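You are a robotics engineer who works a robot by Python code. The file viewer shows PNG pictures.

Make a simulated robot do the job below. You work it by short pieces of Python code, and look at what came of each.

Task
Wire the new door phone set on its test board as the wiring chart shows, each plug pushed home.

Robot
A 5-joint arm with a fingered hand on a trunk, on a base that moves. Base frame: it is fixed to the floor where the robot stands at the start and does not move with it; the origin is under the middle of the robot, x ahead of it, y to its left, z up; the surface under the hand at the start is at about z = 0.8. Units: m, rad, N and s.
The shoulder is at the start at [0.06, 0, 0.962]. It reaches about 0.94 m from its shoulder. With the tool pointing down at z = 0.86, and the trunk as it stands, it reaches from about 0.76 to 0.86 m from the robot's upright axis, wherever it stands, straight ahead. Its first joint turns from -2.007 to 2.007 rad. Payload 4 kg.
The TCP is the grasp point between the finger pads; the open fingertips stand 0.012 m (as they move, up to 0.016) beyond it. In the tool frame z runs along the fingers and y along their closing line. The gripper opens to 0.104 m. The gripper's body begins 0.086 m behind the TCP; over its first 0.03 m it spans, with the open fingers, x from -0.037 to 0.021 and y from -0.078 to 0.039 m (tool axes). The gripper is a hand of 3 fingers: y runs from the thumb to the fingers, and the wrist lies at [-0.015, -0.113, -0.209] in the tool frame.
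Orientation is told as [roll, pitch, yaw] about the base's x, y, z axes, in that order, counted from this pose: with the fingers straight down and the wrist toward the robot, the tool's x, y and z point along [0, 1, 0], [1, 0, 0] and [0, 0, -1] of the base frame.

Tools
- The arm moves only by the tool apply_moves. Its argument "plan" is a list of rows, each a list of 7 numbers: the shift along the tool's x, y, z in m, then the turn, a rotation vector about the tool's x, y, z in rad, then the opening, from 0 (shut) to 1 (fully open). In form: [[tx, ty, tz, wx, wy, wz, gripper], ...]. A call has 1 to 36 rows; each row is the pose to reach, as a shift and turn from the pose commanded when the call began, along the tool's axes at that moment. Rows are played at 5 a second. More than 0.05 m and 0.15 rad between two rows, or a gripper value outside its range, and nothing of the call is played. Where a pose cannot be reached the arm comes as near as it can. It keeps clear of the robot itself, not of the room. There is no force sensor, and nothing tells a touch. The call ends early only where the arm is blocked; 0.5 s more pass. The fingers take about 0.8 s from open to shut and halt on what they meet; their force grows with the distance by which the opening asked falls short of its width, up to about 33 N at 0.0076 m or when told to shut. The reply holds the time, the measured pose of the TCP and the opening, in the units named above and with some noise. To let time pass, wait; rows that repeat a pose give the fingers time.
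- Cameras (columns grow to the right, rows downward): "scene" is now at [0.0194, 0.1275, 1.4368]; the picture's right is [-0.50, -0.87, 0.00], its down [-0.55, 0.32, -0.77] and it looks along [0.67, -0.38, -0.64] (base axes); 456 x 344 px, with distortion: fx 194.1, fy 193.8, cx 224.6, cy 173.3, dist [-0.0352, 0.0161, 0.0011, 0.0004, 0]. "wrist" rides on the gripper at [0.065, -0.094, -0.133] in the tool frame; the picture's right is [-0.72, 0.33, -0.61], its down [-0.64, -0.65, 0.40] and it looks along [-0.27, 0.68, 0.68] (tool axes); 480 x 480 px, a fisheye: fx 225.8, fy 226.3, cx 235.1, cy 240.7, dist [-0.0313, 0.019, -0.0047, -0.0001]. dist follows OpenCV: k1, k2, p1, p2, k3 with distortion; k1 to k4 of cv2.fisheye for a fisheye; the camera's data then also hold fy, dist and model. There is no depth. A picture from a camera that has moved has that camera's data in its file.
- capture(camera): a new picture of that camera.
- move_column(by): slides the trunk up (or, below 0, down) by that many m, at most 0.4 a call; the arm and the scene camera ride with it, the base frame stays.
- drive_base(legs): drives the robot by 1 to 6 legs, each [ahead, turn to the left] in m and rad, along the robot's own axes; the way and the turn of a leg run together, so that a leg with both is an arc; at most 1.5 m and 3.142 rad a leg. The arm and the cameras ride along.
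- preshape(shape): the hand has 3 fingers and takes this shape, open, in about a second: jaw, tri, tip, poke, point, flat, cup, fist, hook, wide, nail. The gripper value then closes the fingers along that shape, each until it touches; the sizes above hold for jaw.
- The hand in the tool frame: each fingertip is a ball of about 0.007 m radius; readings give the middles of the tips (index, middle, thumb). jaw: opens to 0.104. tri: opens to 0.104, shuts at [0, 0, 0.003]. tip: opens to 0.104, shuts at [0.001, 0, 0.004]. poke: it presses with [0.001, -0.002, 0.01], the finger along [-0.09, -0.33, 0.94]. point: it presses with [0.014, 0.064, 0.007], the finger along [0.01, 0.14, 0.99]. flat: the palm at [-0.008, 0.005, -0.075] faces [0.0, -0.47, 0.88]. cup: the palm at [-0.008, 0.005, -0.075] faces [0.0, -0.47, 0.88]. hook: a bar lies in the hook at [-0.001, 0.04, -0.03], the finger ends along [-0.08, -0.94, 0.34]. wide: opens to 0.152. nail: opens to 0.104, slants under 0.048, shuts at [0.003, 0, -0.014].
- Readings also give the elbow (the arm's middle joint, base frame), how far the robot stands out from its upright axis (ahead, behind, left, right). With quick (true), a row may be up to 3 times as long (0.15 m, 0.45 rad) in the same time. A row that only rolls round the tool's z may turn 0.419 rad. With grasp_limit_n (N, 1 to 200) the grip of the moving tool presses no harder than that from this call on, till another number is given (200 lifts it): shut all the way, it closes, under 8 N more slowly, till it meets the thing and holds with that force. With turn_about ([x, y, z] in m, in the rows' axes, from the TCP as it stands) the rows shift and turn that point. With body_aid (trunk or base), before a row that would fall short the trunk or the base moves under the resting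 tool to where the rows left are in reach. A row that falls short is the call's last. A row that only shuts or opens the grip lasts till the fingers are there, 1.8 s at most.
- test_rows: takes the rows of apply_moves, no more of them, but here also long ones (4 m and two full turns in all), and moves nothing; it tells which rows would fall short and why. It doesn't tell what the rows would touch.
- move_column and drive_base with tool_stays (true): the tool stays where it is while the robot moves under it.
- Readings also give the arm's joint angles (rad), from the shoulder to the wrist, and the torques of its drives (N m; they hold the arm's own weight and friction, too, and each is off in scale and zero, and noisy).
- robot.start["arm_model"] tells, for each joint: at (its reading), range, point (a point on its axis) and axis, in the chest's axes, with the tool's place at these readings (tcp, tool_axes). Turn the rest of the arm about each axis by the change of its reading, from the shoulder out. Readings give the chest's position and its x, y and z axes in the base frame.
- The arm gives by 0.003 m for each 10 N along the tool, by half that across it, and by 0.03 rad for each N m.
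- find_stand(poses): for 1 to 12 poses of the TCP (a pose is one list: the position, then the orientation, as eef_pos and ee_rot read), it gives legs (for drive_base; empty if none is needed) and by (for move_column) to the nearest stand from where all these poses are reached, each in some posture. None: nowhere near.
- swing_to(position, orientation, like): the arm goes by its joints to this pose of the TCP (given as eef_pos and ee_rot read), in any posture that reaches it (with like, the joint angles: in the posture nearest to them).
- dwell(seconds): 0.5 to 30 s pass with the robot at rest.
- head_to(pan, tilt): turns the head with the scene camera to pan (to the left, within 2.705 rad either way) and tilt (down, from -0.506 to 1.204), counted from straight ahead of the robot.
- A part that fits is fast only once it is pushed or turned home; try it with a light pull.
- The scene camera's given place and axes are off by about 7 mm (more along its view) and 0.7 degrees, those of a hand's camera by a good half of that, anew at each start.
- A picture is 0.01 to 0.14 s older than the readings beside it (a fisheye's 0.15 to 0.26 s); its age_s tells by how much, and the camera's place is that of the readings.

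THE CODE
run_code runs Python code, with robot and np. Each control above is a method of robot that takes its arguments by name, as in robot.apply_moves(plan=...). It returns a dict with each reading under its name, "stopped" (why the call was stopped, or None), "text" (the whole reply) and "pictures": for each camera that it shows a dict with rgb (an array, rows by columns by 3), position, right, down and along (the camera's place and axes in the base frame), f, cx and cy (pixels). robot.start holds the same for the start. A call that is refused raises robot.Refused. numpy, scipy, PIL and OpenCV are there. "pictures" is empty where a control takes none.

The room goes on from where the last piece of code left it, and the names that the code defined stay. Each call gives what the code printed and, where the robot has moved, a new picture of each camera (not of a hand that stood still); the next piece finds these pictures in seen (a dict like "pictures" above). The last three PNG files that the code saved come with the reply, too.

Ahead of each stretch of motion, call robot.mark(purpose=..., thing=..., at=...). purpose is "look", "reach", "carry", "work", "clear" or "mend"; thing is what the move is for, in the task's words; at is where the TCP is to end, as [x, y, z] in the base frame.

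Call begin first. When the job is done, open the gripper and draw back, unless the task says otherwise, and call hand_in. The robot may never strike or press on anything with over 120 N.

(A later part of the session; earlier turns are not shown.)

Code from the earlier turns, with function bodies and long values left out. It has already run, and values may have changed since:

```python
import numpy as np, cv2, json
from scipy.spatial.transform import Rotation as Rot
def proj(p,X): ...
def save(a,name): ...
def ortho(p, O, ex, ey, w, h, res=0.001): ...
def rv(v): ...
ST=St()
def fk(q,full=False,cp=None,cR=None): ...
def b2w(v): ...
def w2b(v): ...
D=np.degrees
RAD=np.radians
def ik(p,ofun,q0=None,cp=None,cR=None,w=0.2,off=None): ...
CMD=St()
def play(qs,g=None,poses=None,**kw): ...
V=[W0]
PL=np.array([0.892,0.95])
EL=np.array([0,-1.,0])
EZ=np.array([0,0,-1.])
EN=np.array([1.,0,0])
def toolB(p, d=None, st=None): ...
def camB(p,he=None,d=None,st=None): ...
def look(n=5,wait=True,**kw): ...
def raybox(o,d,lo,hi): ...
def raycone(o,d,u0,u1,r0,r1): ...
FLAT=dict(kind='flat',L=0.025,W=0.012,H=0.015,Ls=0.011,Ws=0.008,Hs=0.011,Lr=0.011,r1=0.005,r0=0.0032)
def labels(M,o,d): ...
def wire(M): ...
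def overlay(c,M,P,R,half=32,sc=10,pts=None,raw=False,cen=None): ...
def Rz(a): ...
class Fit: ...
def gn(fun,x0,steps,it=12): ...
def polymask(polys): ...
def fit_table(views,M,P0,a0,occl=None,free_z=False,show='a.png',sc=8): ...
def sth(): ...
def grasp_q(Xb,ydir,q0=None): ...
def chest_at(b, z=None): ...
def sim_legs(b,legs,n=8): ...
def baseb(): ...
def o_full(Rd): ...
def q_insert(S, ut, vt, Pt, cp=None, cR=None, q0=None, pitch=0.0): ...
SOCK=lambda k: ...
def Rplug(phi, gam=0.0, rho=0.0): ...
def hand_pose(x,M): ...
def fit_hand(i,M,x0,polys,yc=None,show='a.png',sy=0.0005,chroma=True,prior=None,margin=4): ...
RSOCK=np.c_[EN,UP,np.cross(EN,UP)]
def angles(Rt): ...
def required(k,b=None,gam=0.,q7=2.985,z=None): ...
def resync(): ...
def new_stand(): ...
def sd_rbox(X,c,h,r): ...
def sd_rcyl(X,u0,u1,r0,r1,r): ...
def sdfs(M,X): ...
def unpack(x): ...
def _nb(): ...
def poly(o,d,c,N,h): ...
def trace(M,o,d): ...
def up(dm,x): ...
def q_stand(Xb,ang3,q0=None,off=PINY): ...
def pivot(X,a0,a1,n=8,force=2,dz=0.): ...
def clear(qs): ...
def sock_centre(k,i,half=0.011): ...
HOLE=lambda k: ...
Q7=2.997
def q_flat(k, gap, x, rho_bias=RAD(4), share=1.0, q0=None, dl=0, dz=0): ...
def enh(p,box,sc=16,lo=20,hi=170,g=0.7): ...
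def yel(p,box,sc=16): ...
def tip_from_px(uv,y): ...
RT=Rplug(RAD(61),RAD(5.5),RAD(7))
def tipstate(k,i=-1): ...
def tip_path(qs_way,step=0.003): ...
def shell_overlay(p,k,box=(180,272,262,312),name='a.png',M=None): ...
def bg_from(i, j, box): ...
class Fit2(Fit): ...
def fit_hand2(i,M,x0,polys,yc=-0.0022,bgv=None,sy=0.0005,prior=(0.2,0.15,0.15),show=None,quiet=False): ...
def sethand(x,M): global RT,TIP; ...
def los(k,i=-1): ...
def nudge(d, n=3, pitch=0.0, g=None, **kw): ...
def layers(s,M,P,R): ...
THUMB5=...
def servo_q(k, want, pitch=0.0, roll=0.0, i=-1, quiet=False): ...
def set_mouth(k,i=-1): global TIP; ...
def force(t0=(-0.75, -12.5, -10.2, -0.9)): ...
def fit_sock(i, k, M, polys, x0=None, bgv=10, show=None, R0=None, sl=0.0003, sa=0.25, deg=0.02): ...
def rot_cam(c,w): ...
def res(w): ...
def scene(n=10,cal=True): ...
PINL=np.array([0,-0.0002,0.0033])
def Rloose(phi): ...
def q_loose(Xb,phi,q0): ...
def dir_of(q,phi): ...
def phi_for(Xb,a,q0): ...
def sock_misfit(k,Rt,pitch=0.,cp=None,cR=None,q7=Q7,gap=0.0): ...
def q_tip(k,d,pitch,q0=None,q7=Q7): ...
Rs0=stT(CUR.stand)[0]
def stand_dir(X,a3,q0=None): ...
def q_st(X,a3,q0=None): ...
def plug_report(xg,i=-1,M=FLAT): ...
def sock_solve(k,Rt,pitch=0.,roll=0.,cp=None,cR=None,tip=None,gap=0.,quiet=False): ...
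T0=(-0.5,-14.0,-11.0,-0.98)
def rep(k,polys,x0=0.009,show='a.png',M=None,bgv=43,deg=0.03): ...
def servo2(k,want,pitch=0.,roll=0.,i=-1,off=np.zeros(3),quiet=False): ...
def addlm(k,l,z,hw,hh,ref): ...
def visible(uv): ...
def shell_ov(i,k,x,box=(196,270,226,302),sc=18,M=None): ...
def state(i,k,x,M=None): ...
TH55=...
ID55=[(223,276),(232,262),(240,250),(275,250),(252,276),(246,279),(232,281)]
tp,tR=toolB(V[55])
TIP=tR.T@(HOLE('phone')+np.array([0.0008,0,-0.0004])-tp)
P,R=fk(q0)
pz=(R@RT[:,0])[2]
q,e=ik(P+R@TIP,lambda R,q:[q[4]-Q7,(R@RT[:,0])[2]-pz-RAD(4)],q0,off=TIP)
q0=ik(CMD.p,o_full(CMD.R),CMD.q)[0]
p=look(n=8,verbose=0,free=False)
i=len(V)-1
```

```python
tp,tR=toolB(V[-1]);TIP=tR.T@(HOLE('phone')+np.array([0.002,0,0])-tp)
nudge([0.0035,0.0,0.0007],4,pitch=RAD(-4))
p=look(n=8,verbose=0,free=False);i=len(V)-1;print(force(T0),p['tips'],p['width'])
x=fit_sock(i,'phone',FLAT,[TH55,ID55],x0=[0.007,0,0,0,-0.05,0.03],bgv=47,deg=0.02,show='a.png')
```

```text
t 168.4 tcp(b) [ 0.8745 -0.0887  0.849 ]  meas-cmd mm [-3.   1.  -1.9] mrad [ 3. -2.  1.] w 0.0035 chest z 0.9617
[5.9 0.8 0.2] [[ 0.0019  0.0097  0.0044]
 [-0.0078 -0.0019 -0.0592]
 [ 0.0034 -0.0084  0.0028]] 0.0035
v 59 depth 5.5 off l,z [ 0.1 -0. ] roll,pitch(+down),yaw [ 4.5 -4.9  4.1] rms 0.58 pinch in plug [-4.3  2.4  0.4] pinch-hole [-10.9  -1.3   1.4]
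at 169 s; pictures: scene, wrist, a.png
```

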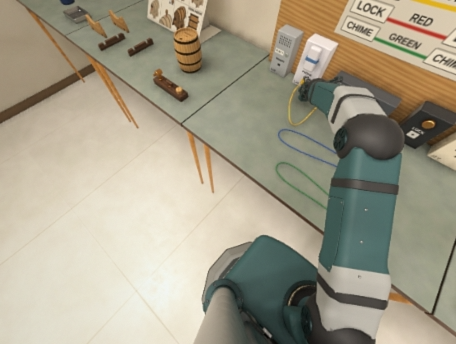

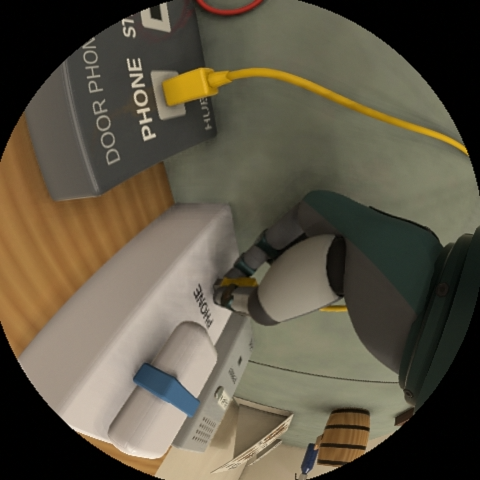

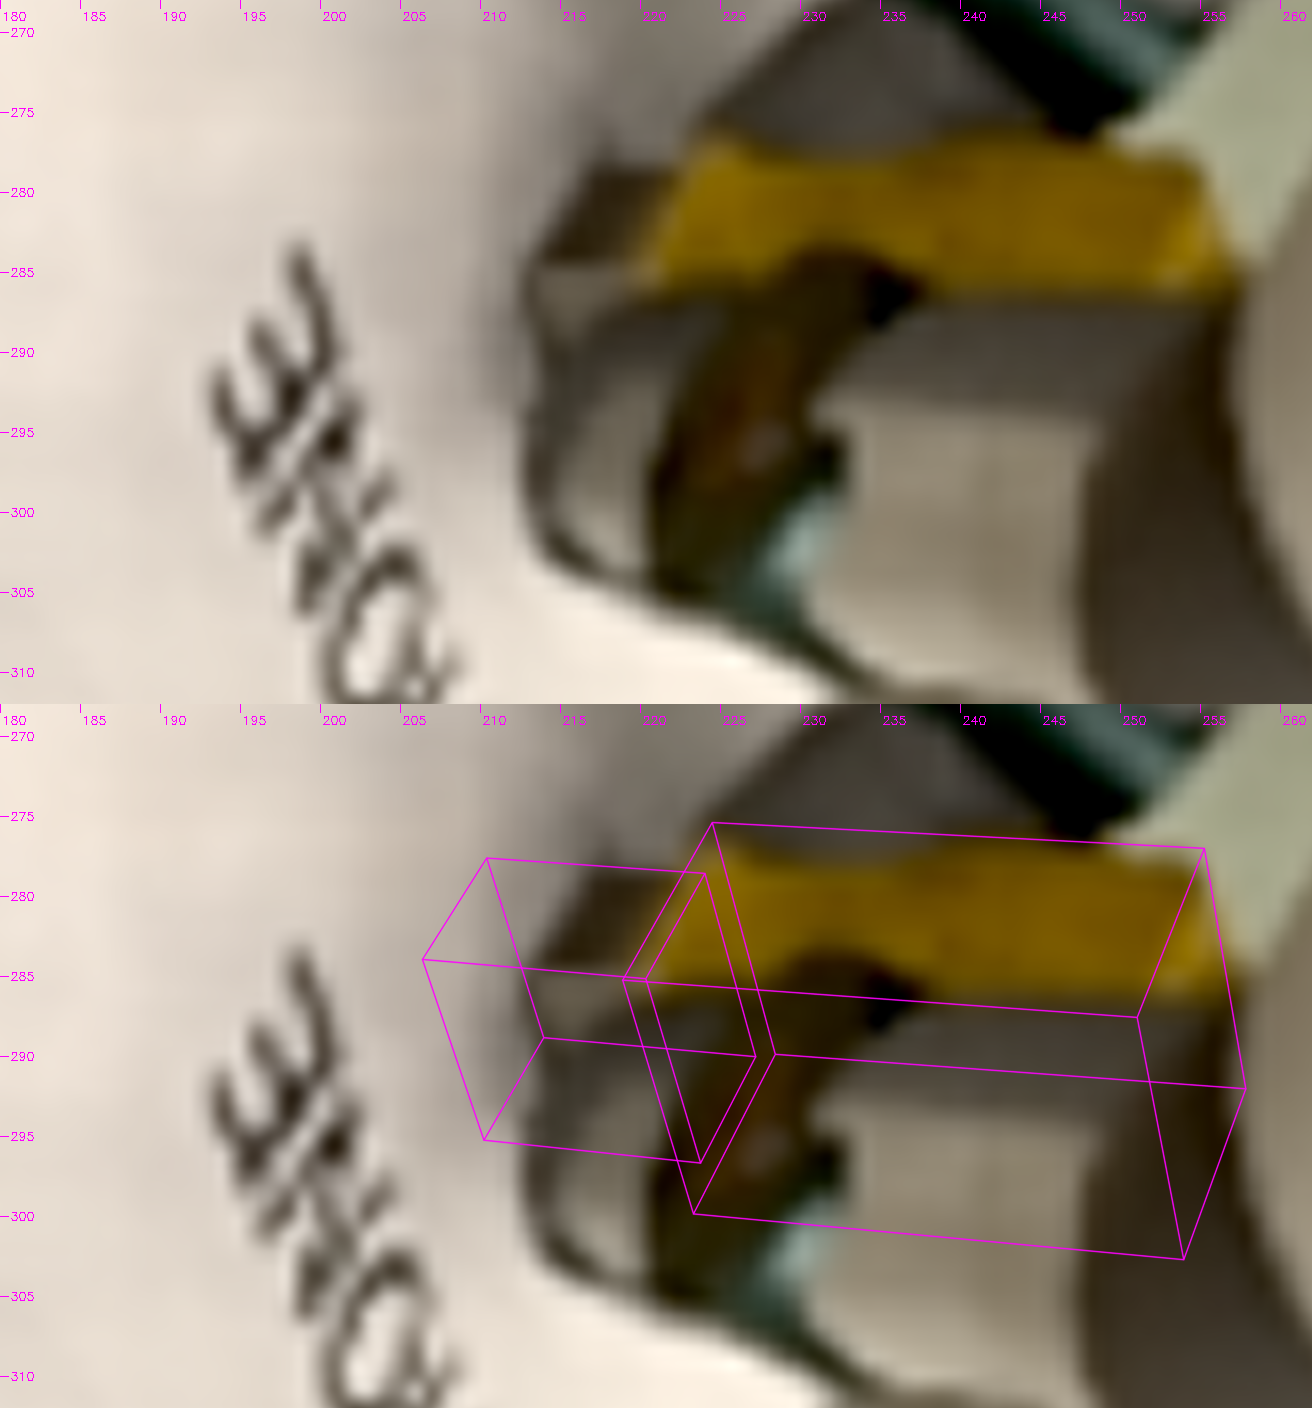

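```python
nudge([0.0035,-0.0012,0.0],3)
print(force(T0))
tp0=w2b(ST.p);m=w2b(ST.p-CMD.p)
nudge([[m[0]*0.5,m[1]*0.5,0],[m[0]+0.001,m[1],0]])
nudge([[0,0,0],[0,0,0]],g=[0.19,0.19])
p=look(n=8,verbose=0);i=len(V)-1;print(force(T0),p['tips'],p['width'])
TH19=[(208,308),(211,300),(220,295),(231,293),(240,296),(256,296),(258,283),(266,268),(300,270),(300,345),(245,335),(220,324)]
x=fit_sock(i,'phone',FLAT,[TH19],x0=[0.007,0,0,0,-0.05,0.0],bgv=47,deg=0.02,show='a.png')
```

```text
t 169.7 tcp(b) [ 0.8761 -0.0892  0.8507]  meas-cmd mm [-5.   1.7 -0.2] mrad [-1. -2.  4.] w 0.0035 chest z 0.9629
[9.7 1.1 1.4]
t 170.4 tcp(b) [ 0.8742 -0.0893  0.8506]  meas-cmd mm [-2.9 -0.1 -0.3] mrad [ 1. -0.  1.] w 0.0035 chest z 0.9620
t 171.2 tcp(b) [ 0.8771 -0.0887  0.8494]  meas-cmd mm [-0.   0.6 -1.5] mrad [ 3. -1. -1.] w 0.0150 chest z 0.9620
[-1.1 -0.5  0.5] [[ 0.0007  0.0194  0.0044]
 [-0.0074 -0.0041 -0.0525]
 [ 0.0007 -0.0179  0.0031]] 0.022
v 60 depth 5.7 off l,z [ 0. -0.] roll,pitch(+down),yaw [-0.3 -4.2  2.3] rms 0.48 pinch in plug [-1.8  2.2 -0.1] pinch-hole [-8.3 -0.2  1.6]
at 172 s; pictures: scene, wrist, a.png
```

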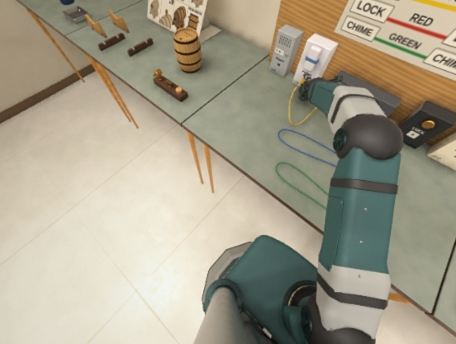

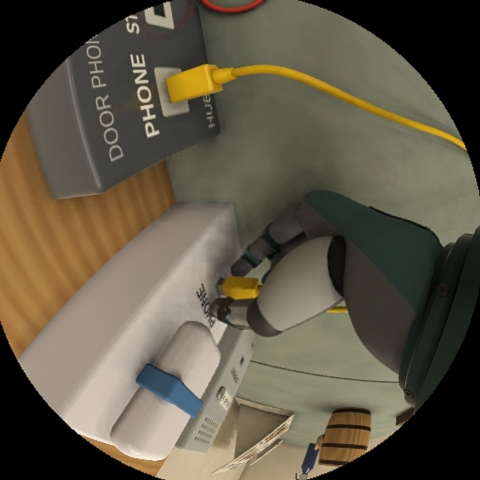

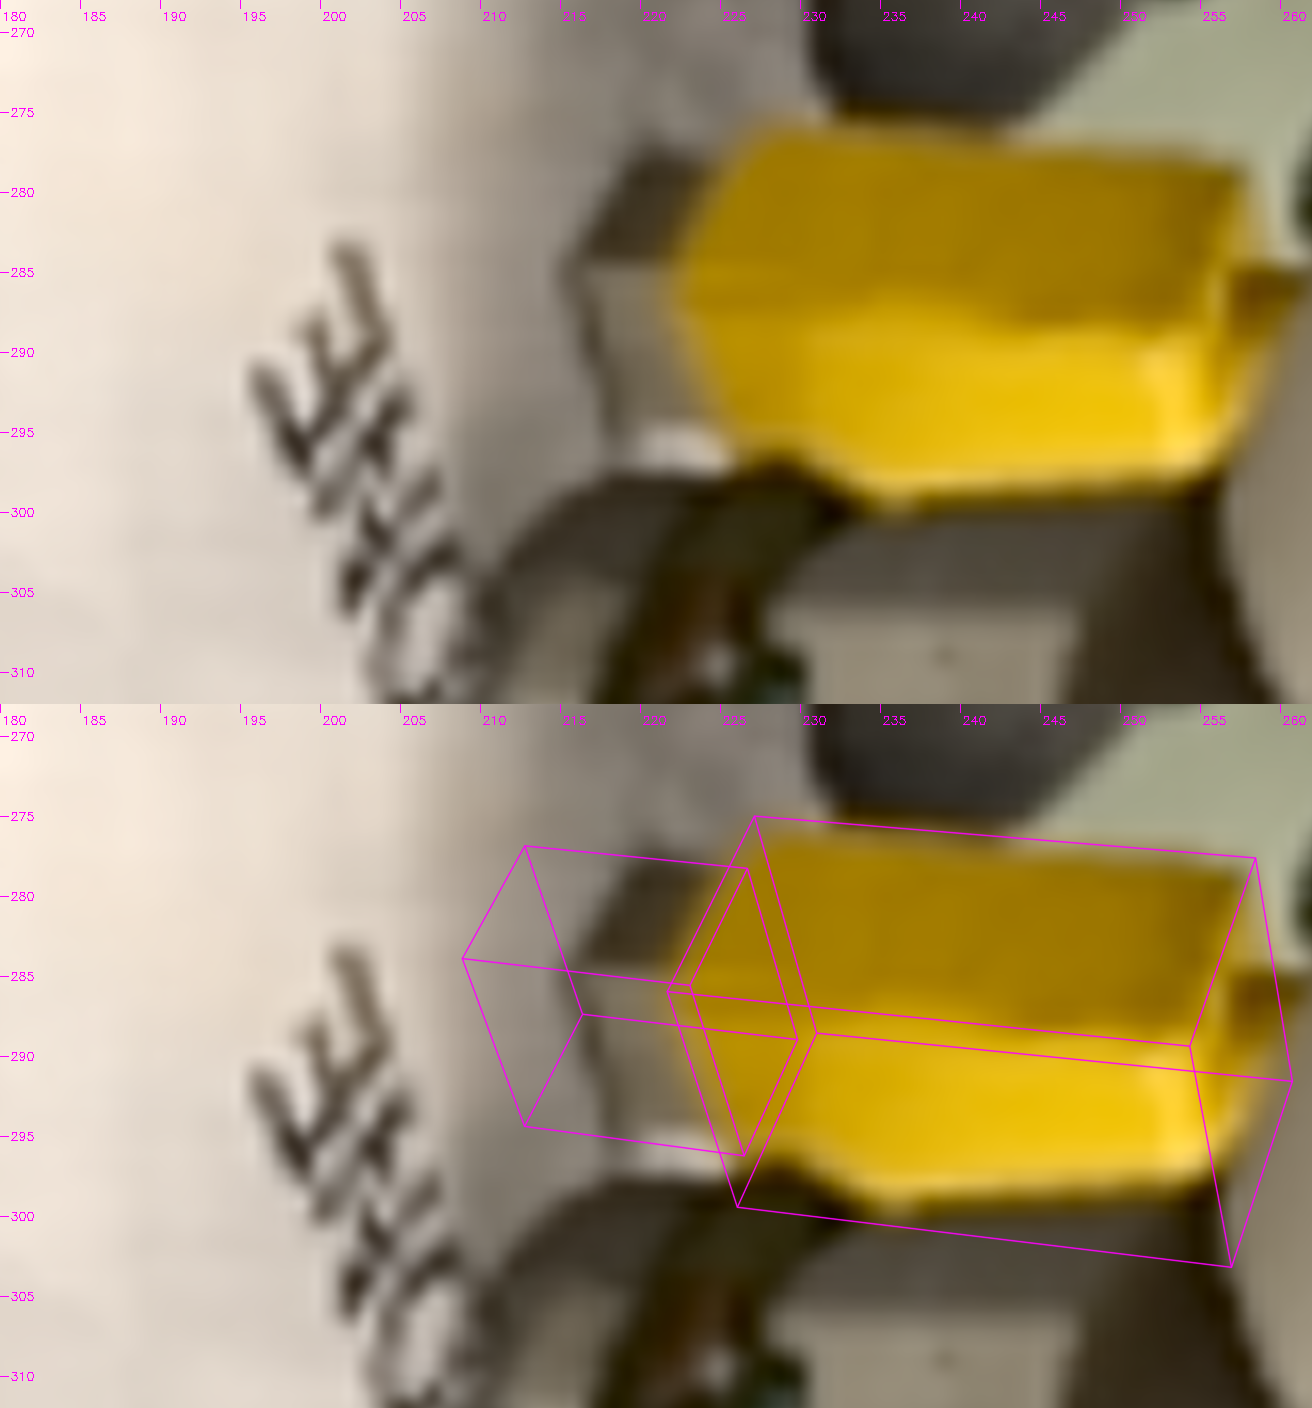

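```python
tp,tR=toolB(V[-1]);cur=tp+tR@PINL-HOLE('phone');want=np.array([-0.0225,-0.0003,-0.0008]);print(cur*1e3)
TIP=PINL.copy();dl=want-cur
nudge([dl*0.4,dl*0.8,dl])
nudge([[0,0,0]],g=[0],grasp_limit_n=33)
x=rep('phone',[THUMB5],0.006,bgv=47,deg=0.02)
```

```text
[-9.0532235  -0.48091795  0.1824656 ]
t 172.6 tcp(b) [ 0.8635 -0.0884  0.8502]  meas-cmd mm [-0.2  0.6  0.2] mrad [ 2. -2.  1.] w 0.0196 chest z 0.9619
t 173.9 tcp(b) [ 0.8623 -0.0871  0.8483]  meas-cmd mm [-1.4  1.9 -1.7] mrad [2. 1. 1.] w 0.0060 chest z 0.9619
pinch-hole [-23.1  -0.4  -1.2] cmd-meas [ 1.5 -1.8  1.9] F [-2.4 -1.   0.3]
v 61 depth 5.9 off l,z [ 0.1 -0.2] roll,pitch(+down),yaw [-0.8 -5.9  3.4] rms 0.85 pinch in plug [-16.    2.7  -1.1] pinch-hole [-22.3  -0.1   0.2]
at 174 s; pictures: scene, wrist, a.png
```

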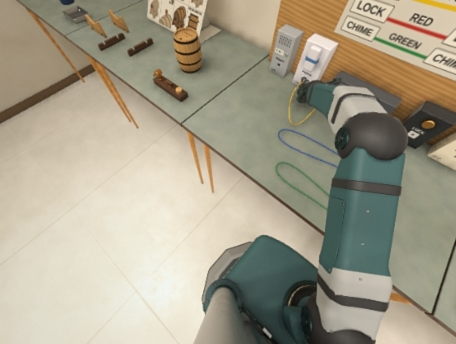

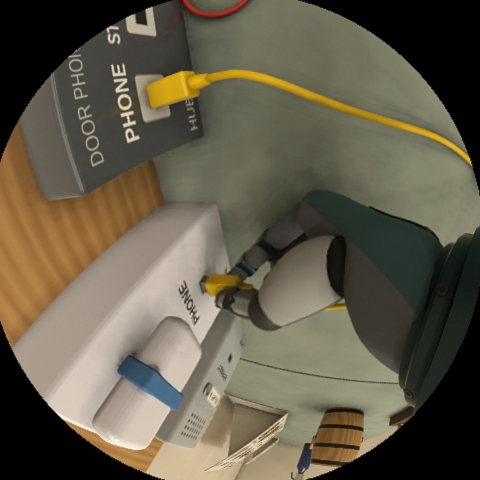

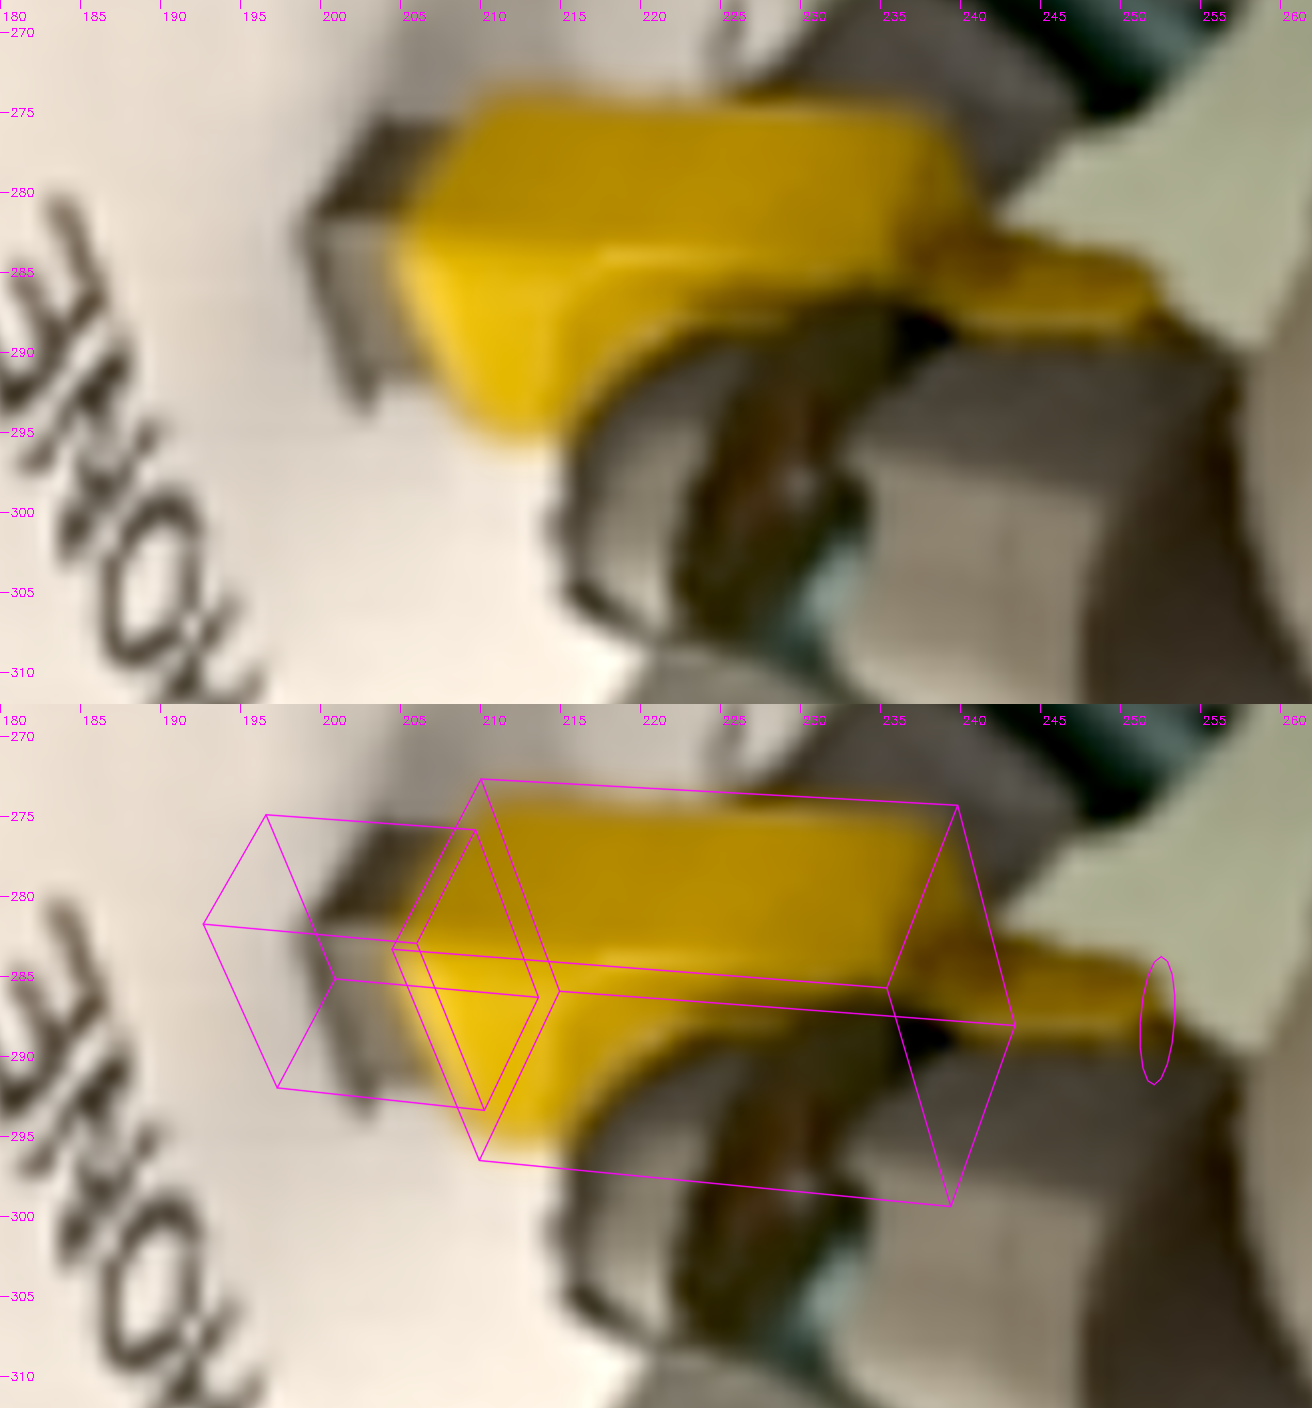

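```python
robot.mark(purpose='work',thing='second yellow plug: press home in the PHONE unit',at=list(ST.p+b2w([0.007,0,0])))
nudge([[0.003,0.0,0.0012],[0.0065,-0.0006,0.002],[0.010,-0.0014,0.0026],[0.0135,-0.0022,0.003],[0.017,-0.003,0.0034],[0.018,-0.0012,0.0036]])
x=rep('phone',[THUMB5],0.0105,bgv=47,deg=0.01)
```

```text
t 176.1 tcp(b) [ 0.8708 -0.0887  0.8507]  meas-cmd mm [-10.9   1.7  -2.9] mrad [-7.  8. -0.] w 0.0058 chest z 0.9617
pinch-hole [-14.1  -0.3  -0.1] cmd-meas [10.7 -1.9  2.8] F [24.8  3.7  0.9]
v 62 depth 10.6 off l,z [0.1 0.5] roll,pitch(+down),yaw [-1.2 -3.7  3.1] rms 0.64 pinch in plug [-11.8   1.7  -0.5] pinch-hole [-13.3  -0.    1.3]
at 177 s; pictures: scene, wrist, a.png
```

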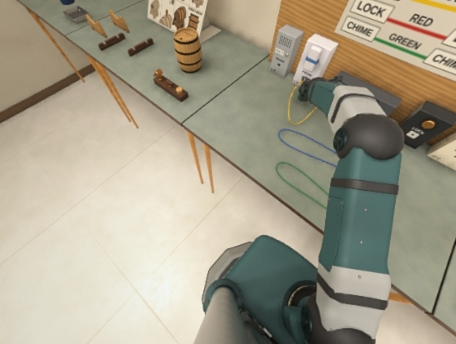

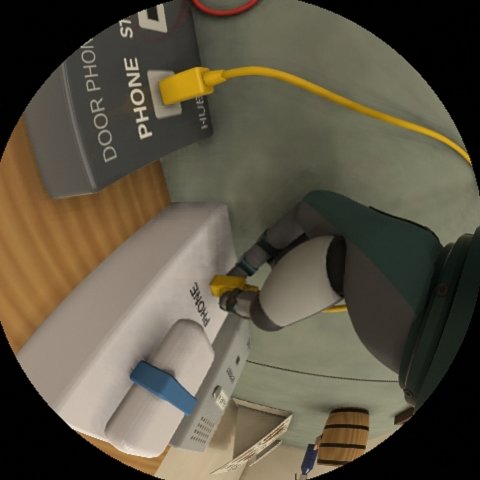

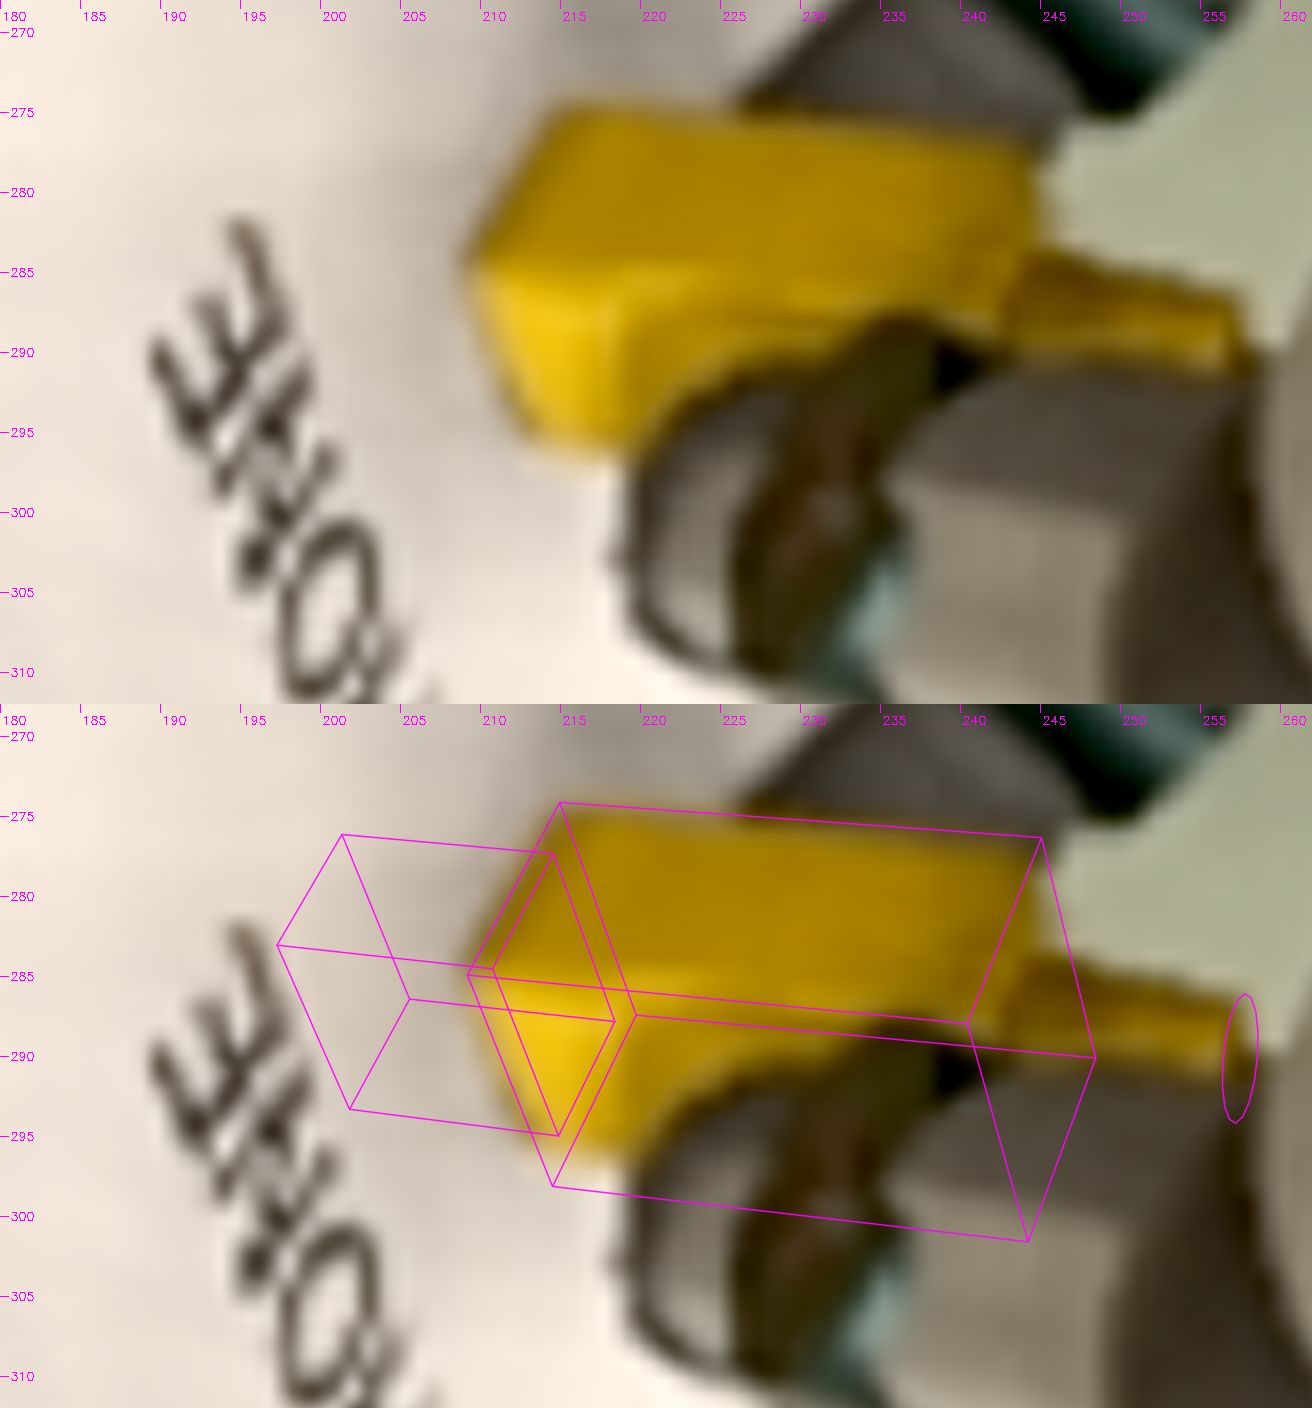

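```python
nudge([[0.0015,-0.002,0.0],[0.003,-0.002,0.0015],[0.004,0.0,0.001],[0.004,-0.001,0.0003]])
x=rep('phone',[THUMB5],0.011,bgv=47,deg=0.01)
```

```text
t 177.6 tcp(b) [ 0.874  -0.0882  0.8498]  meas-cmd mm [-11.6   3.1  -4.1] mrad [-9.  9.  7.] w 0.0058 chest z 0.9618
pinch-hole [-12.2  -0.6   0.4] cmd-meas [11.6 -3.1  4.1] F [26.7  4.2  1.1]
v 63 depth 11.0 off l,z [0.4 0.5] roll,pitch(+down),yaw [-0.9 -2.6  2.1] rms 0.62 pinch in plug [-10.4   1.9   0.4] pinch-hole [-11.4  -0.3   1.8]
at 178 s; pictures: scene, wrist, a.png
```

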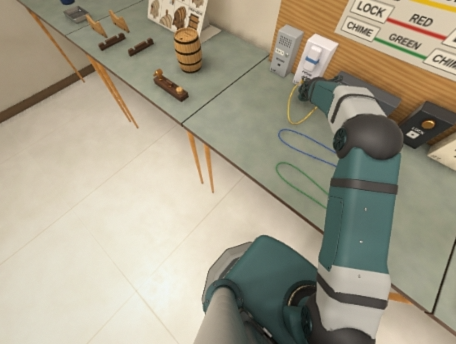

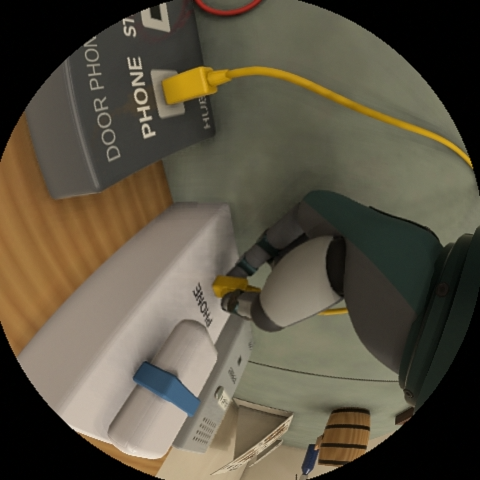

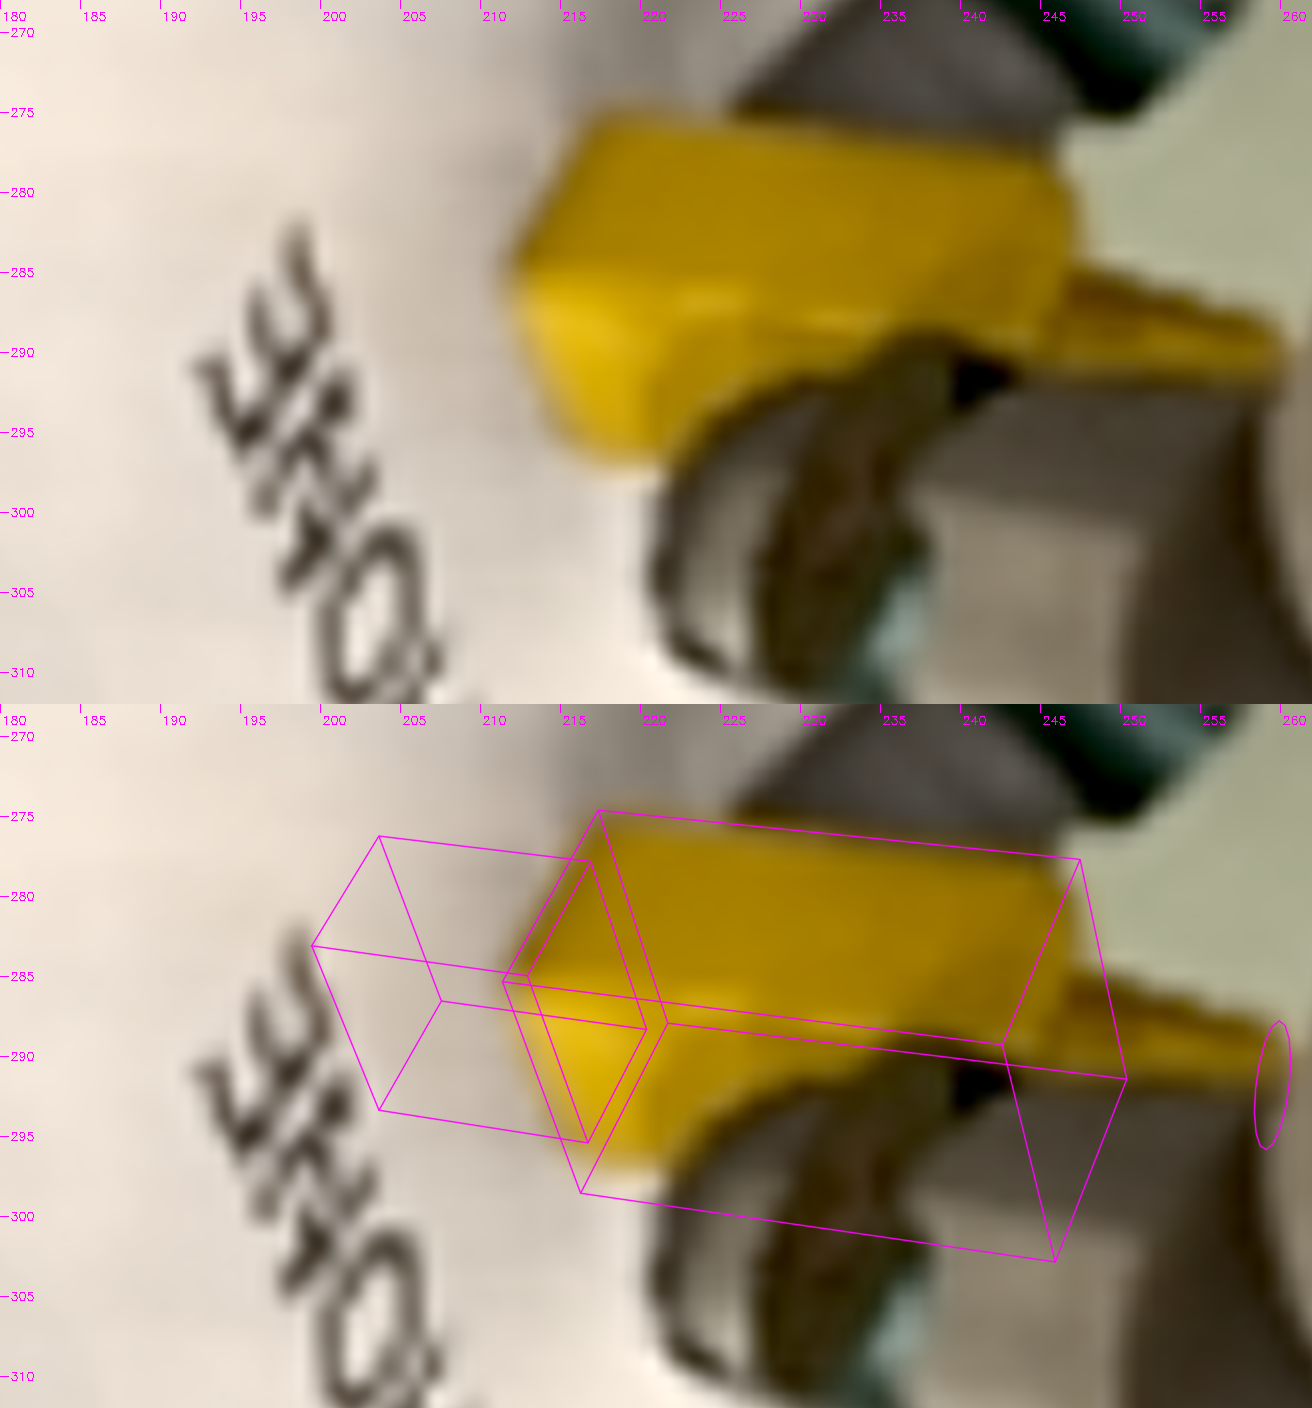

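```python
ims=[]
for i in (47,51,63):
    u=proj(camB(V[i]),HOLE('hP')-EN*0.008)[0];box=(int(u[0])-32,int(u[1])-28,int(u[0])+32,int(u[1])+28);ims.append(enh(V[i],box,sc=8,lo=0,hi=220,g=0.8))
save(np.hstack(ims),'b.png')
def fit_seated(views,k,M,x0=None,occl=None,show='a.png',sl=0.0003,sa=0.05,half=32,sc=8):
    H=HOLE(k)
    def pose(x):
        R=rv(x[3:6])@RSOCK;return M,H+[0,x[1],x[2]]+R[:,0]*(x[0]-M['Ls']),R
    x=np.array([M['Ls']-0.001,0,0,0,0,0.] if x0 is None else x0,float)
    for rep_ in range(2):
        fs=[]
        for i in views:
            f=Fit2(camB(V[i]),*pose(x),occl=(occl or {}).get(i),margin=3);f.clip=(EN,PL[0]);f.setup(*pose(x));fs.append(f)
        x,e=gn(lambda x:np.concatenate([f.res(*pose(x)) for f in fs]+[4*x[1:3]/sl,4*x[3:6]/sa]),x,[3e-4]*3+[0.025,0.015,0.015],it=10)
    print(views,'depth %.2f'%(x[0]*1e3),'off l,z',(x[1:3]*1e3).round(2),'angles',D(x[3:]).round(1),'rms %.2f'%e)
    if show: save(np.hstack([overlay(camB(V[i]),*pose(x),raw=True,half=half,sc=sc) for i in views[:3]]),show)
    return x
for vs in ([47],[51],[63],[43,47,63]): fit_seated(vs,'hP',FLAT)
```

```text
[47] depth 13.05 off l,z [-0.11 -1.21] angles [-1.4 -4.6  2. ] rms 0.70
[51] depth 11.32 off l,z [ 0.01 -0.08] angles [-2.5 -4.6  2. ] rms 0.65
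[63] depth 11.36 off l,z [ 0.   -0.03] angles [-3.3 -4.5  1.9] rms 0.73
[43, 47, 63] depth 10.80 off l,z [0.2  0.62] angles [-2.7 -2.6  1.8] rms 0.74
at 178 s; pictures: b.png, a.png
```

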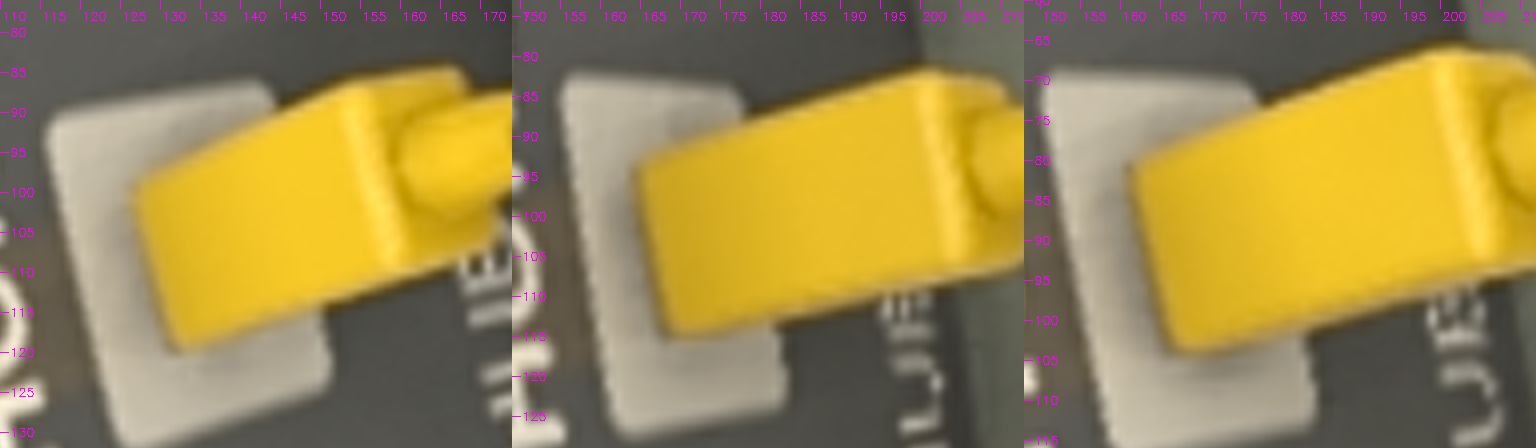

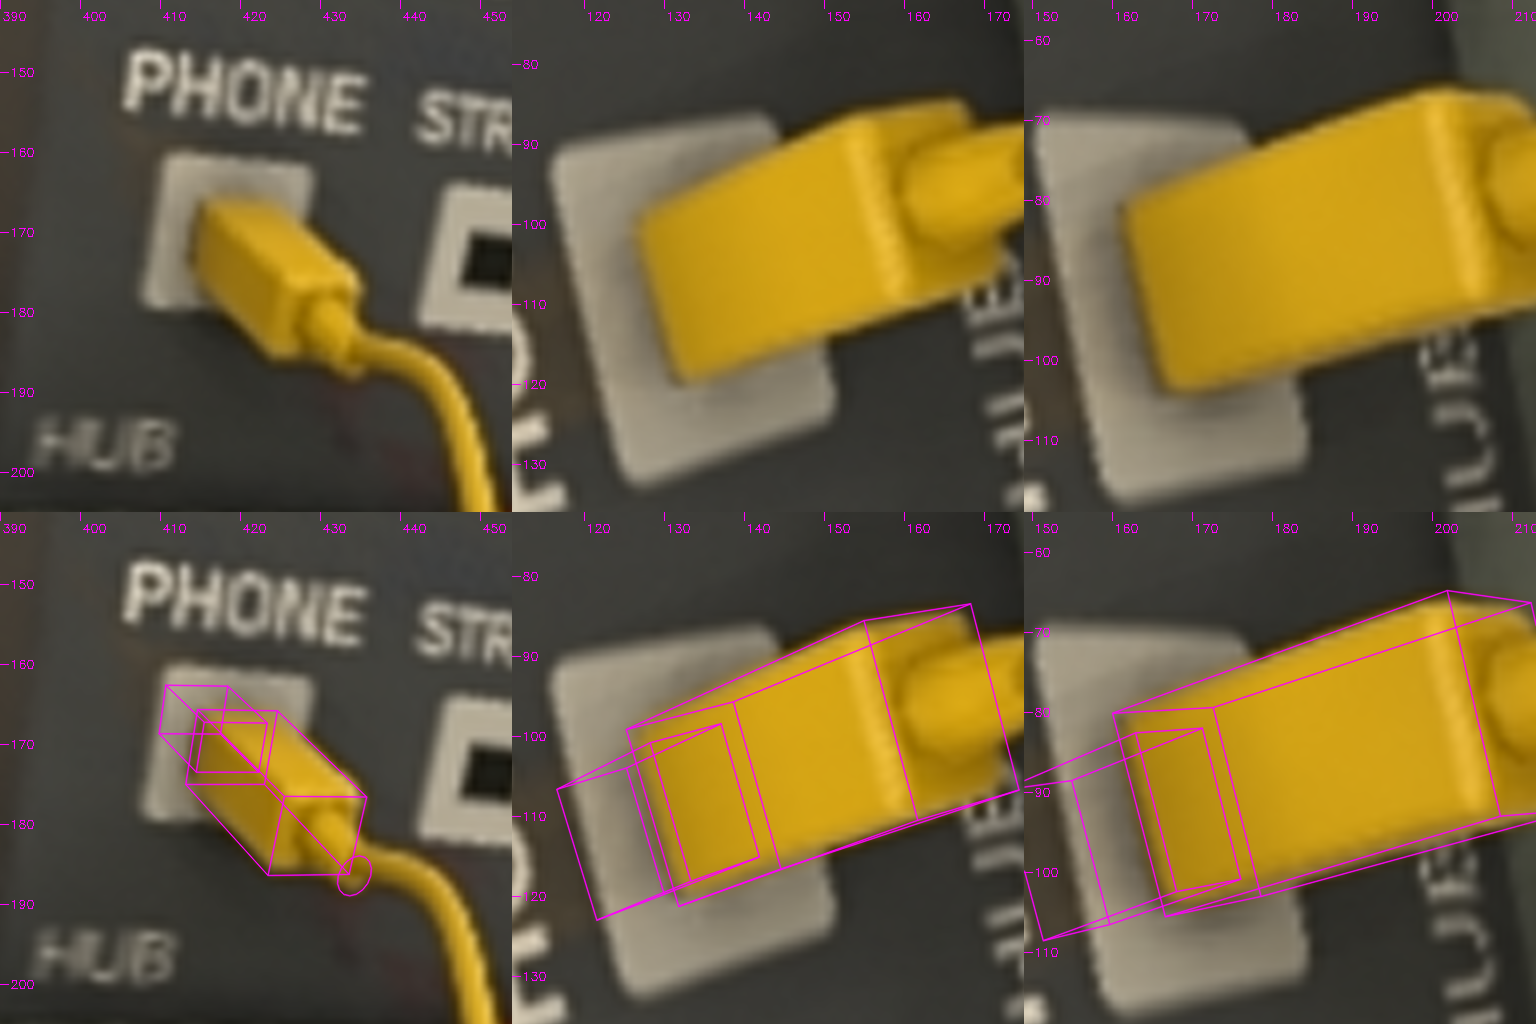

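```python
m=w2b(ST.p-CMD.p);end=np.array([m[0]-0.0065,m[1]+0.002,m[2]+0.0003])
nudge([end*s for s in (0.3,0.6,0.85,1)])
x=rep('phone',[THUMB5],0.011,bgv=47,deg=0.01)
```

```text
t 179.4 tcp(b) [ 0.8703 -0.0859  0.8506]  meas-cmd mm [2.7 0.1 0.5] mrad [ 1.  4. -3.] w 0.0058 chest z 0.9614
pinch-hole [-15.7   1.8  -0.1] cmd-meas [-2.6 -0.8 -0.4] F [-9.5  0.8  0.6]
v 64 depth 9.5 off l,z [0.  1.1] roll,pitch(+down),yaw [-0.3 -2.2  1.5] rms 0.77 pinch in plug [-12.4   0.8  -2.4] pinch-hole [-14.9   2.    1.3]
at 180 s; pictures: scene, wrist, a.png
```

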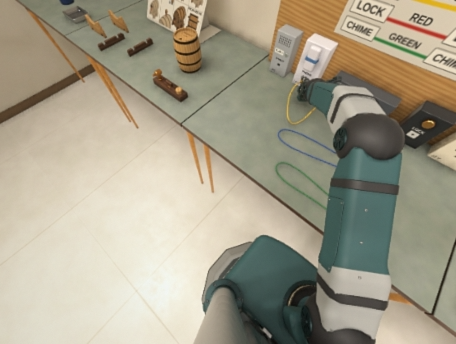

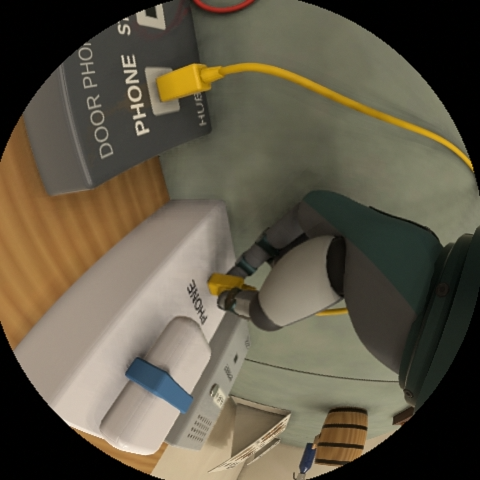

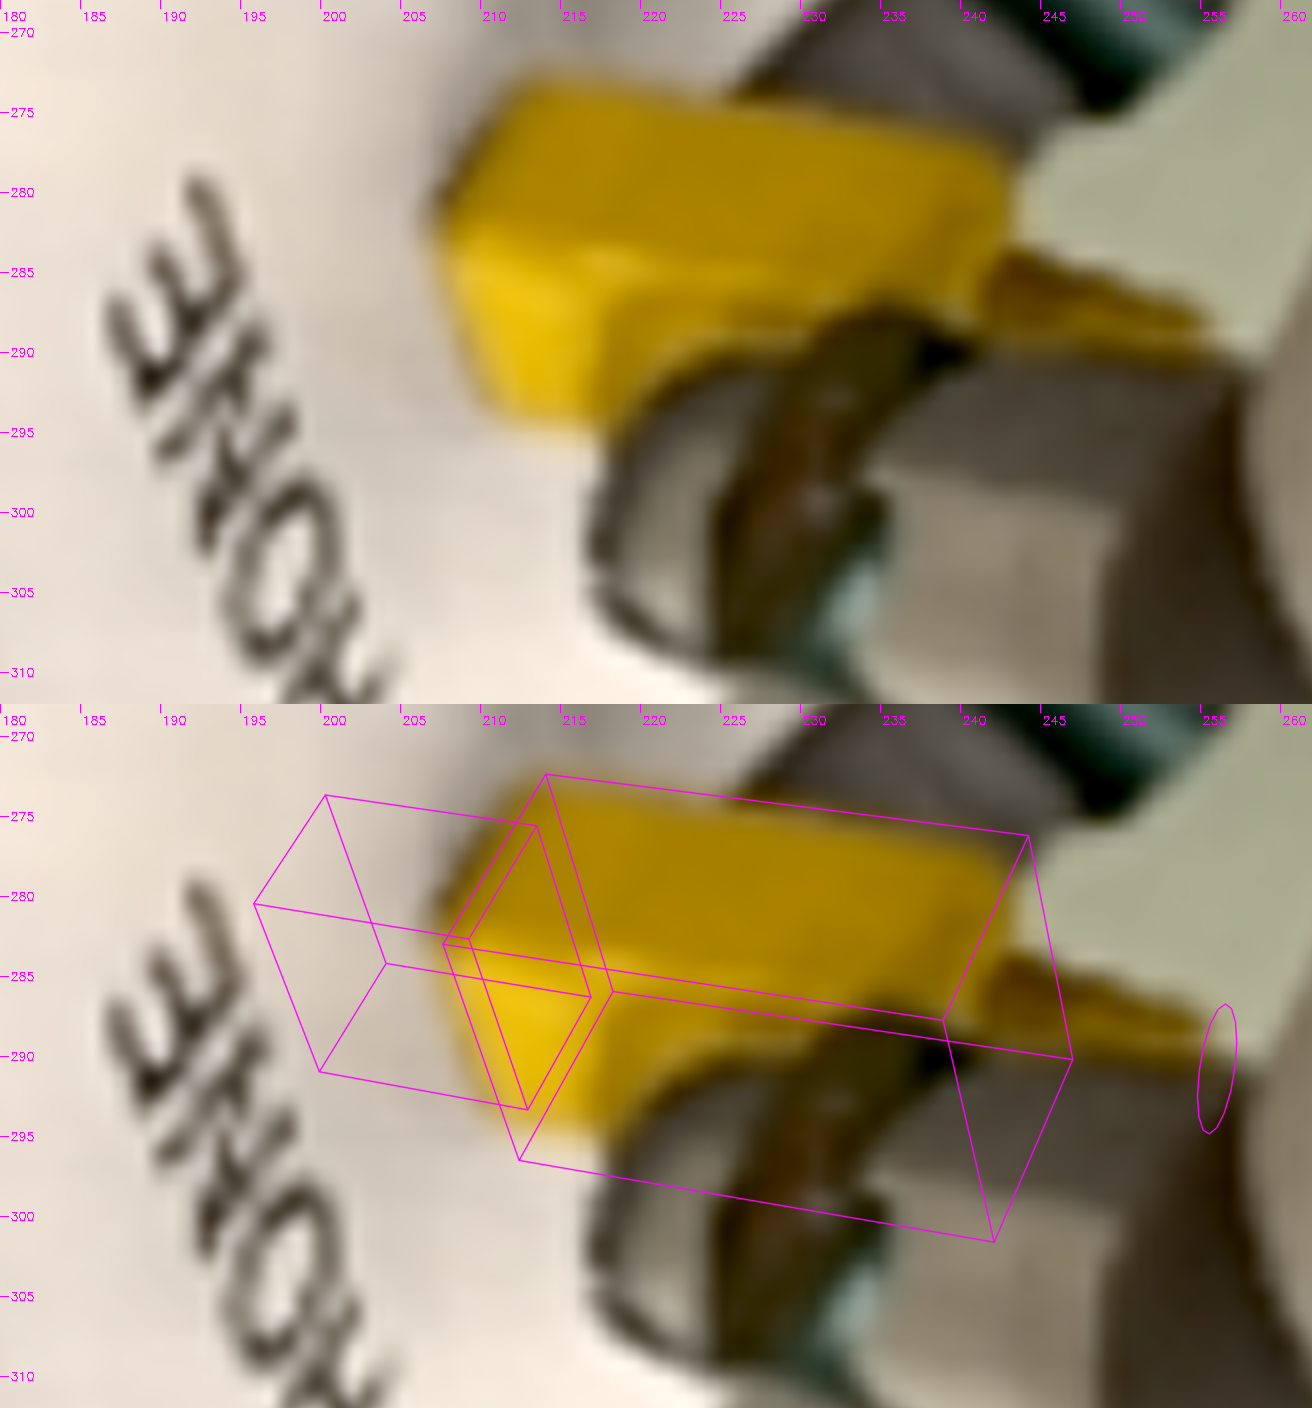

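```python
def rect(i,k,w=0.04,h=0.036,res=0.0001,gain=1.15):
    c=camB(V[i]);c['rgb']=c['rgb']*gain;H=HOLE(k);im=ortho(c,H,EL,EZ,w,h,res);Hh,Ww=im.shape[:2]
    f=lambda l,z:(int(Ww/2-l/res),int(Hh/2-z/res))
    cv2.rectangle(im,f(0.0076,0.006),f(-0.0076,-0.006),(255,0,255),1);L=los(k,i)
    cv2.putText(im,'%d los %.2f %.2f'%(i,L[1],L[2]),(4,16),0,0.55,(0,255,255),1);return im
save(np.vstack([np.hstack([rect(i,'phone') for i in (62,63,64)]),np.hstack([rect(i,'hP') for i in (35,36,37)]),np.hstack([rect(i,'hP') for i in (47,51,63)])]),'a.png')
for i in (62,63,64): fit_sock(i,'phone',FLAT,[THUMB5],x0=[0.011,0,0,0,0,0],bgv=47,deg=0.005,sl=0.00003)
for i in (35,36,37): fit_sock(i,'hP',FLAT,[THUMB5],x0=[0.011,0,0,0,0,0],bgv=10,deg=0.005,sl=0.00003)
```

```text
v 62 depth 10.6 off l,z [0. 0.] roll,pitch(+down),yaw [-2.  -2.9  2.4] rms 0.63 pinch in plug [-11.8   2.   -0.4] pinch-hole [-13.3  -0.    1.3]
v 63 depth 10.7 off l,z [0. 0.] roll,pitch(+down),yaw [-3.3 -1.4  1.2] rms 0.64 pinch in plug [-10.1   2.1   0.2] pinch-hole [-11.4  -0.3   1.8]
v 64 depth 10.1 off l,z [0. 0.] roll,pitch(+down),yaw [-0.2 -0.2  0.1] rms 0.75 pinch in plug [-13.    1.4  -2.1] pinch-hole [-14.9   2.    1.3]
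v 35 depth 8.4 off l,z [0. 0.] roll,pitch(+down),yaw [-6.9 -2.4  2.3] rms 0.69 pinch in plug [-12.9   3.1  -0.2] pinch-hole [-16.6  -0.2   2.4]
v 36 depth 10.6 off l,z [0. 0.] roll,pitch(+down),yaw [-7.6 -2.4  2.3] rms 0.73 pinch in plug [-12.3   2.9  -0.3] pinch-hole [-13.8   0.    2.3]
v 37 depth 9.7 off l,z [0. 0.] roll,pitch(+down),yaw [-7.7 -2.1  1.9] rms 0.79 pinch in plug [-12.7   2.2  -1.5] pinch-hole [-15.1   1.3   1.5]
at 180 s; pictures: a.png
```

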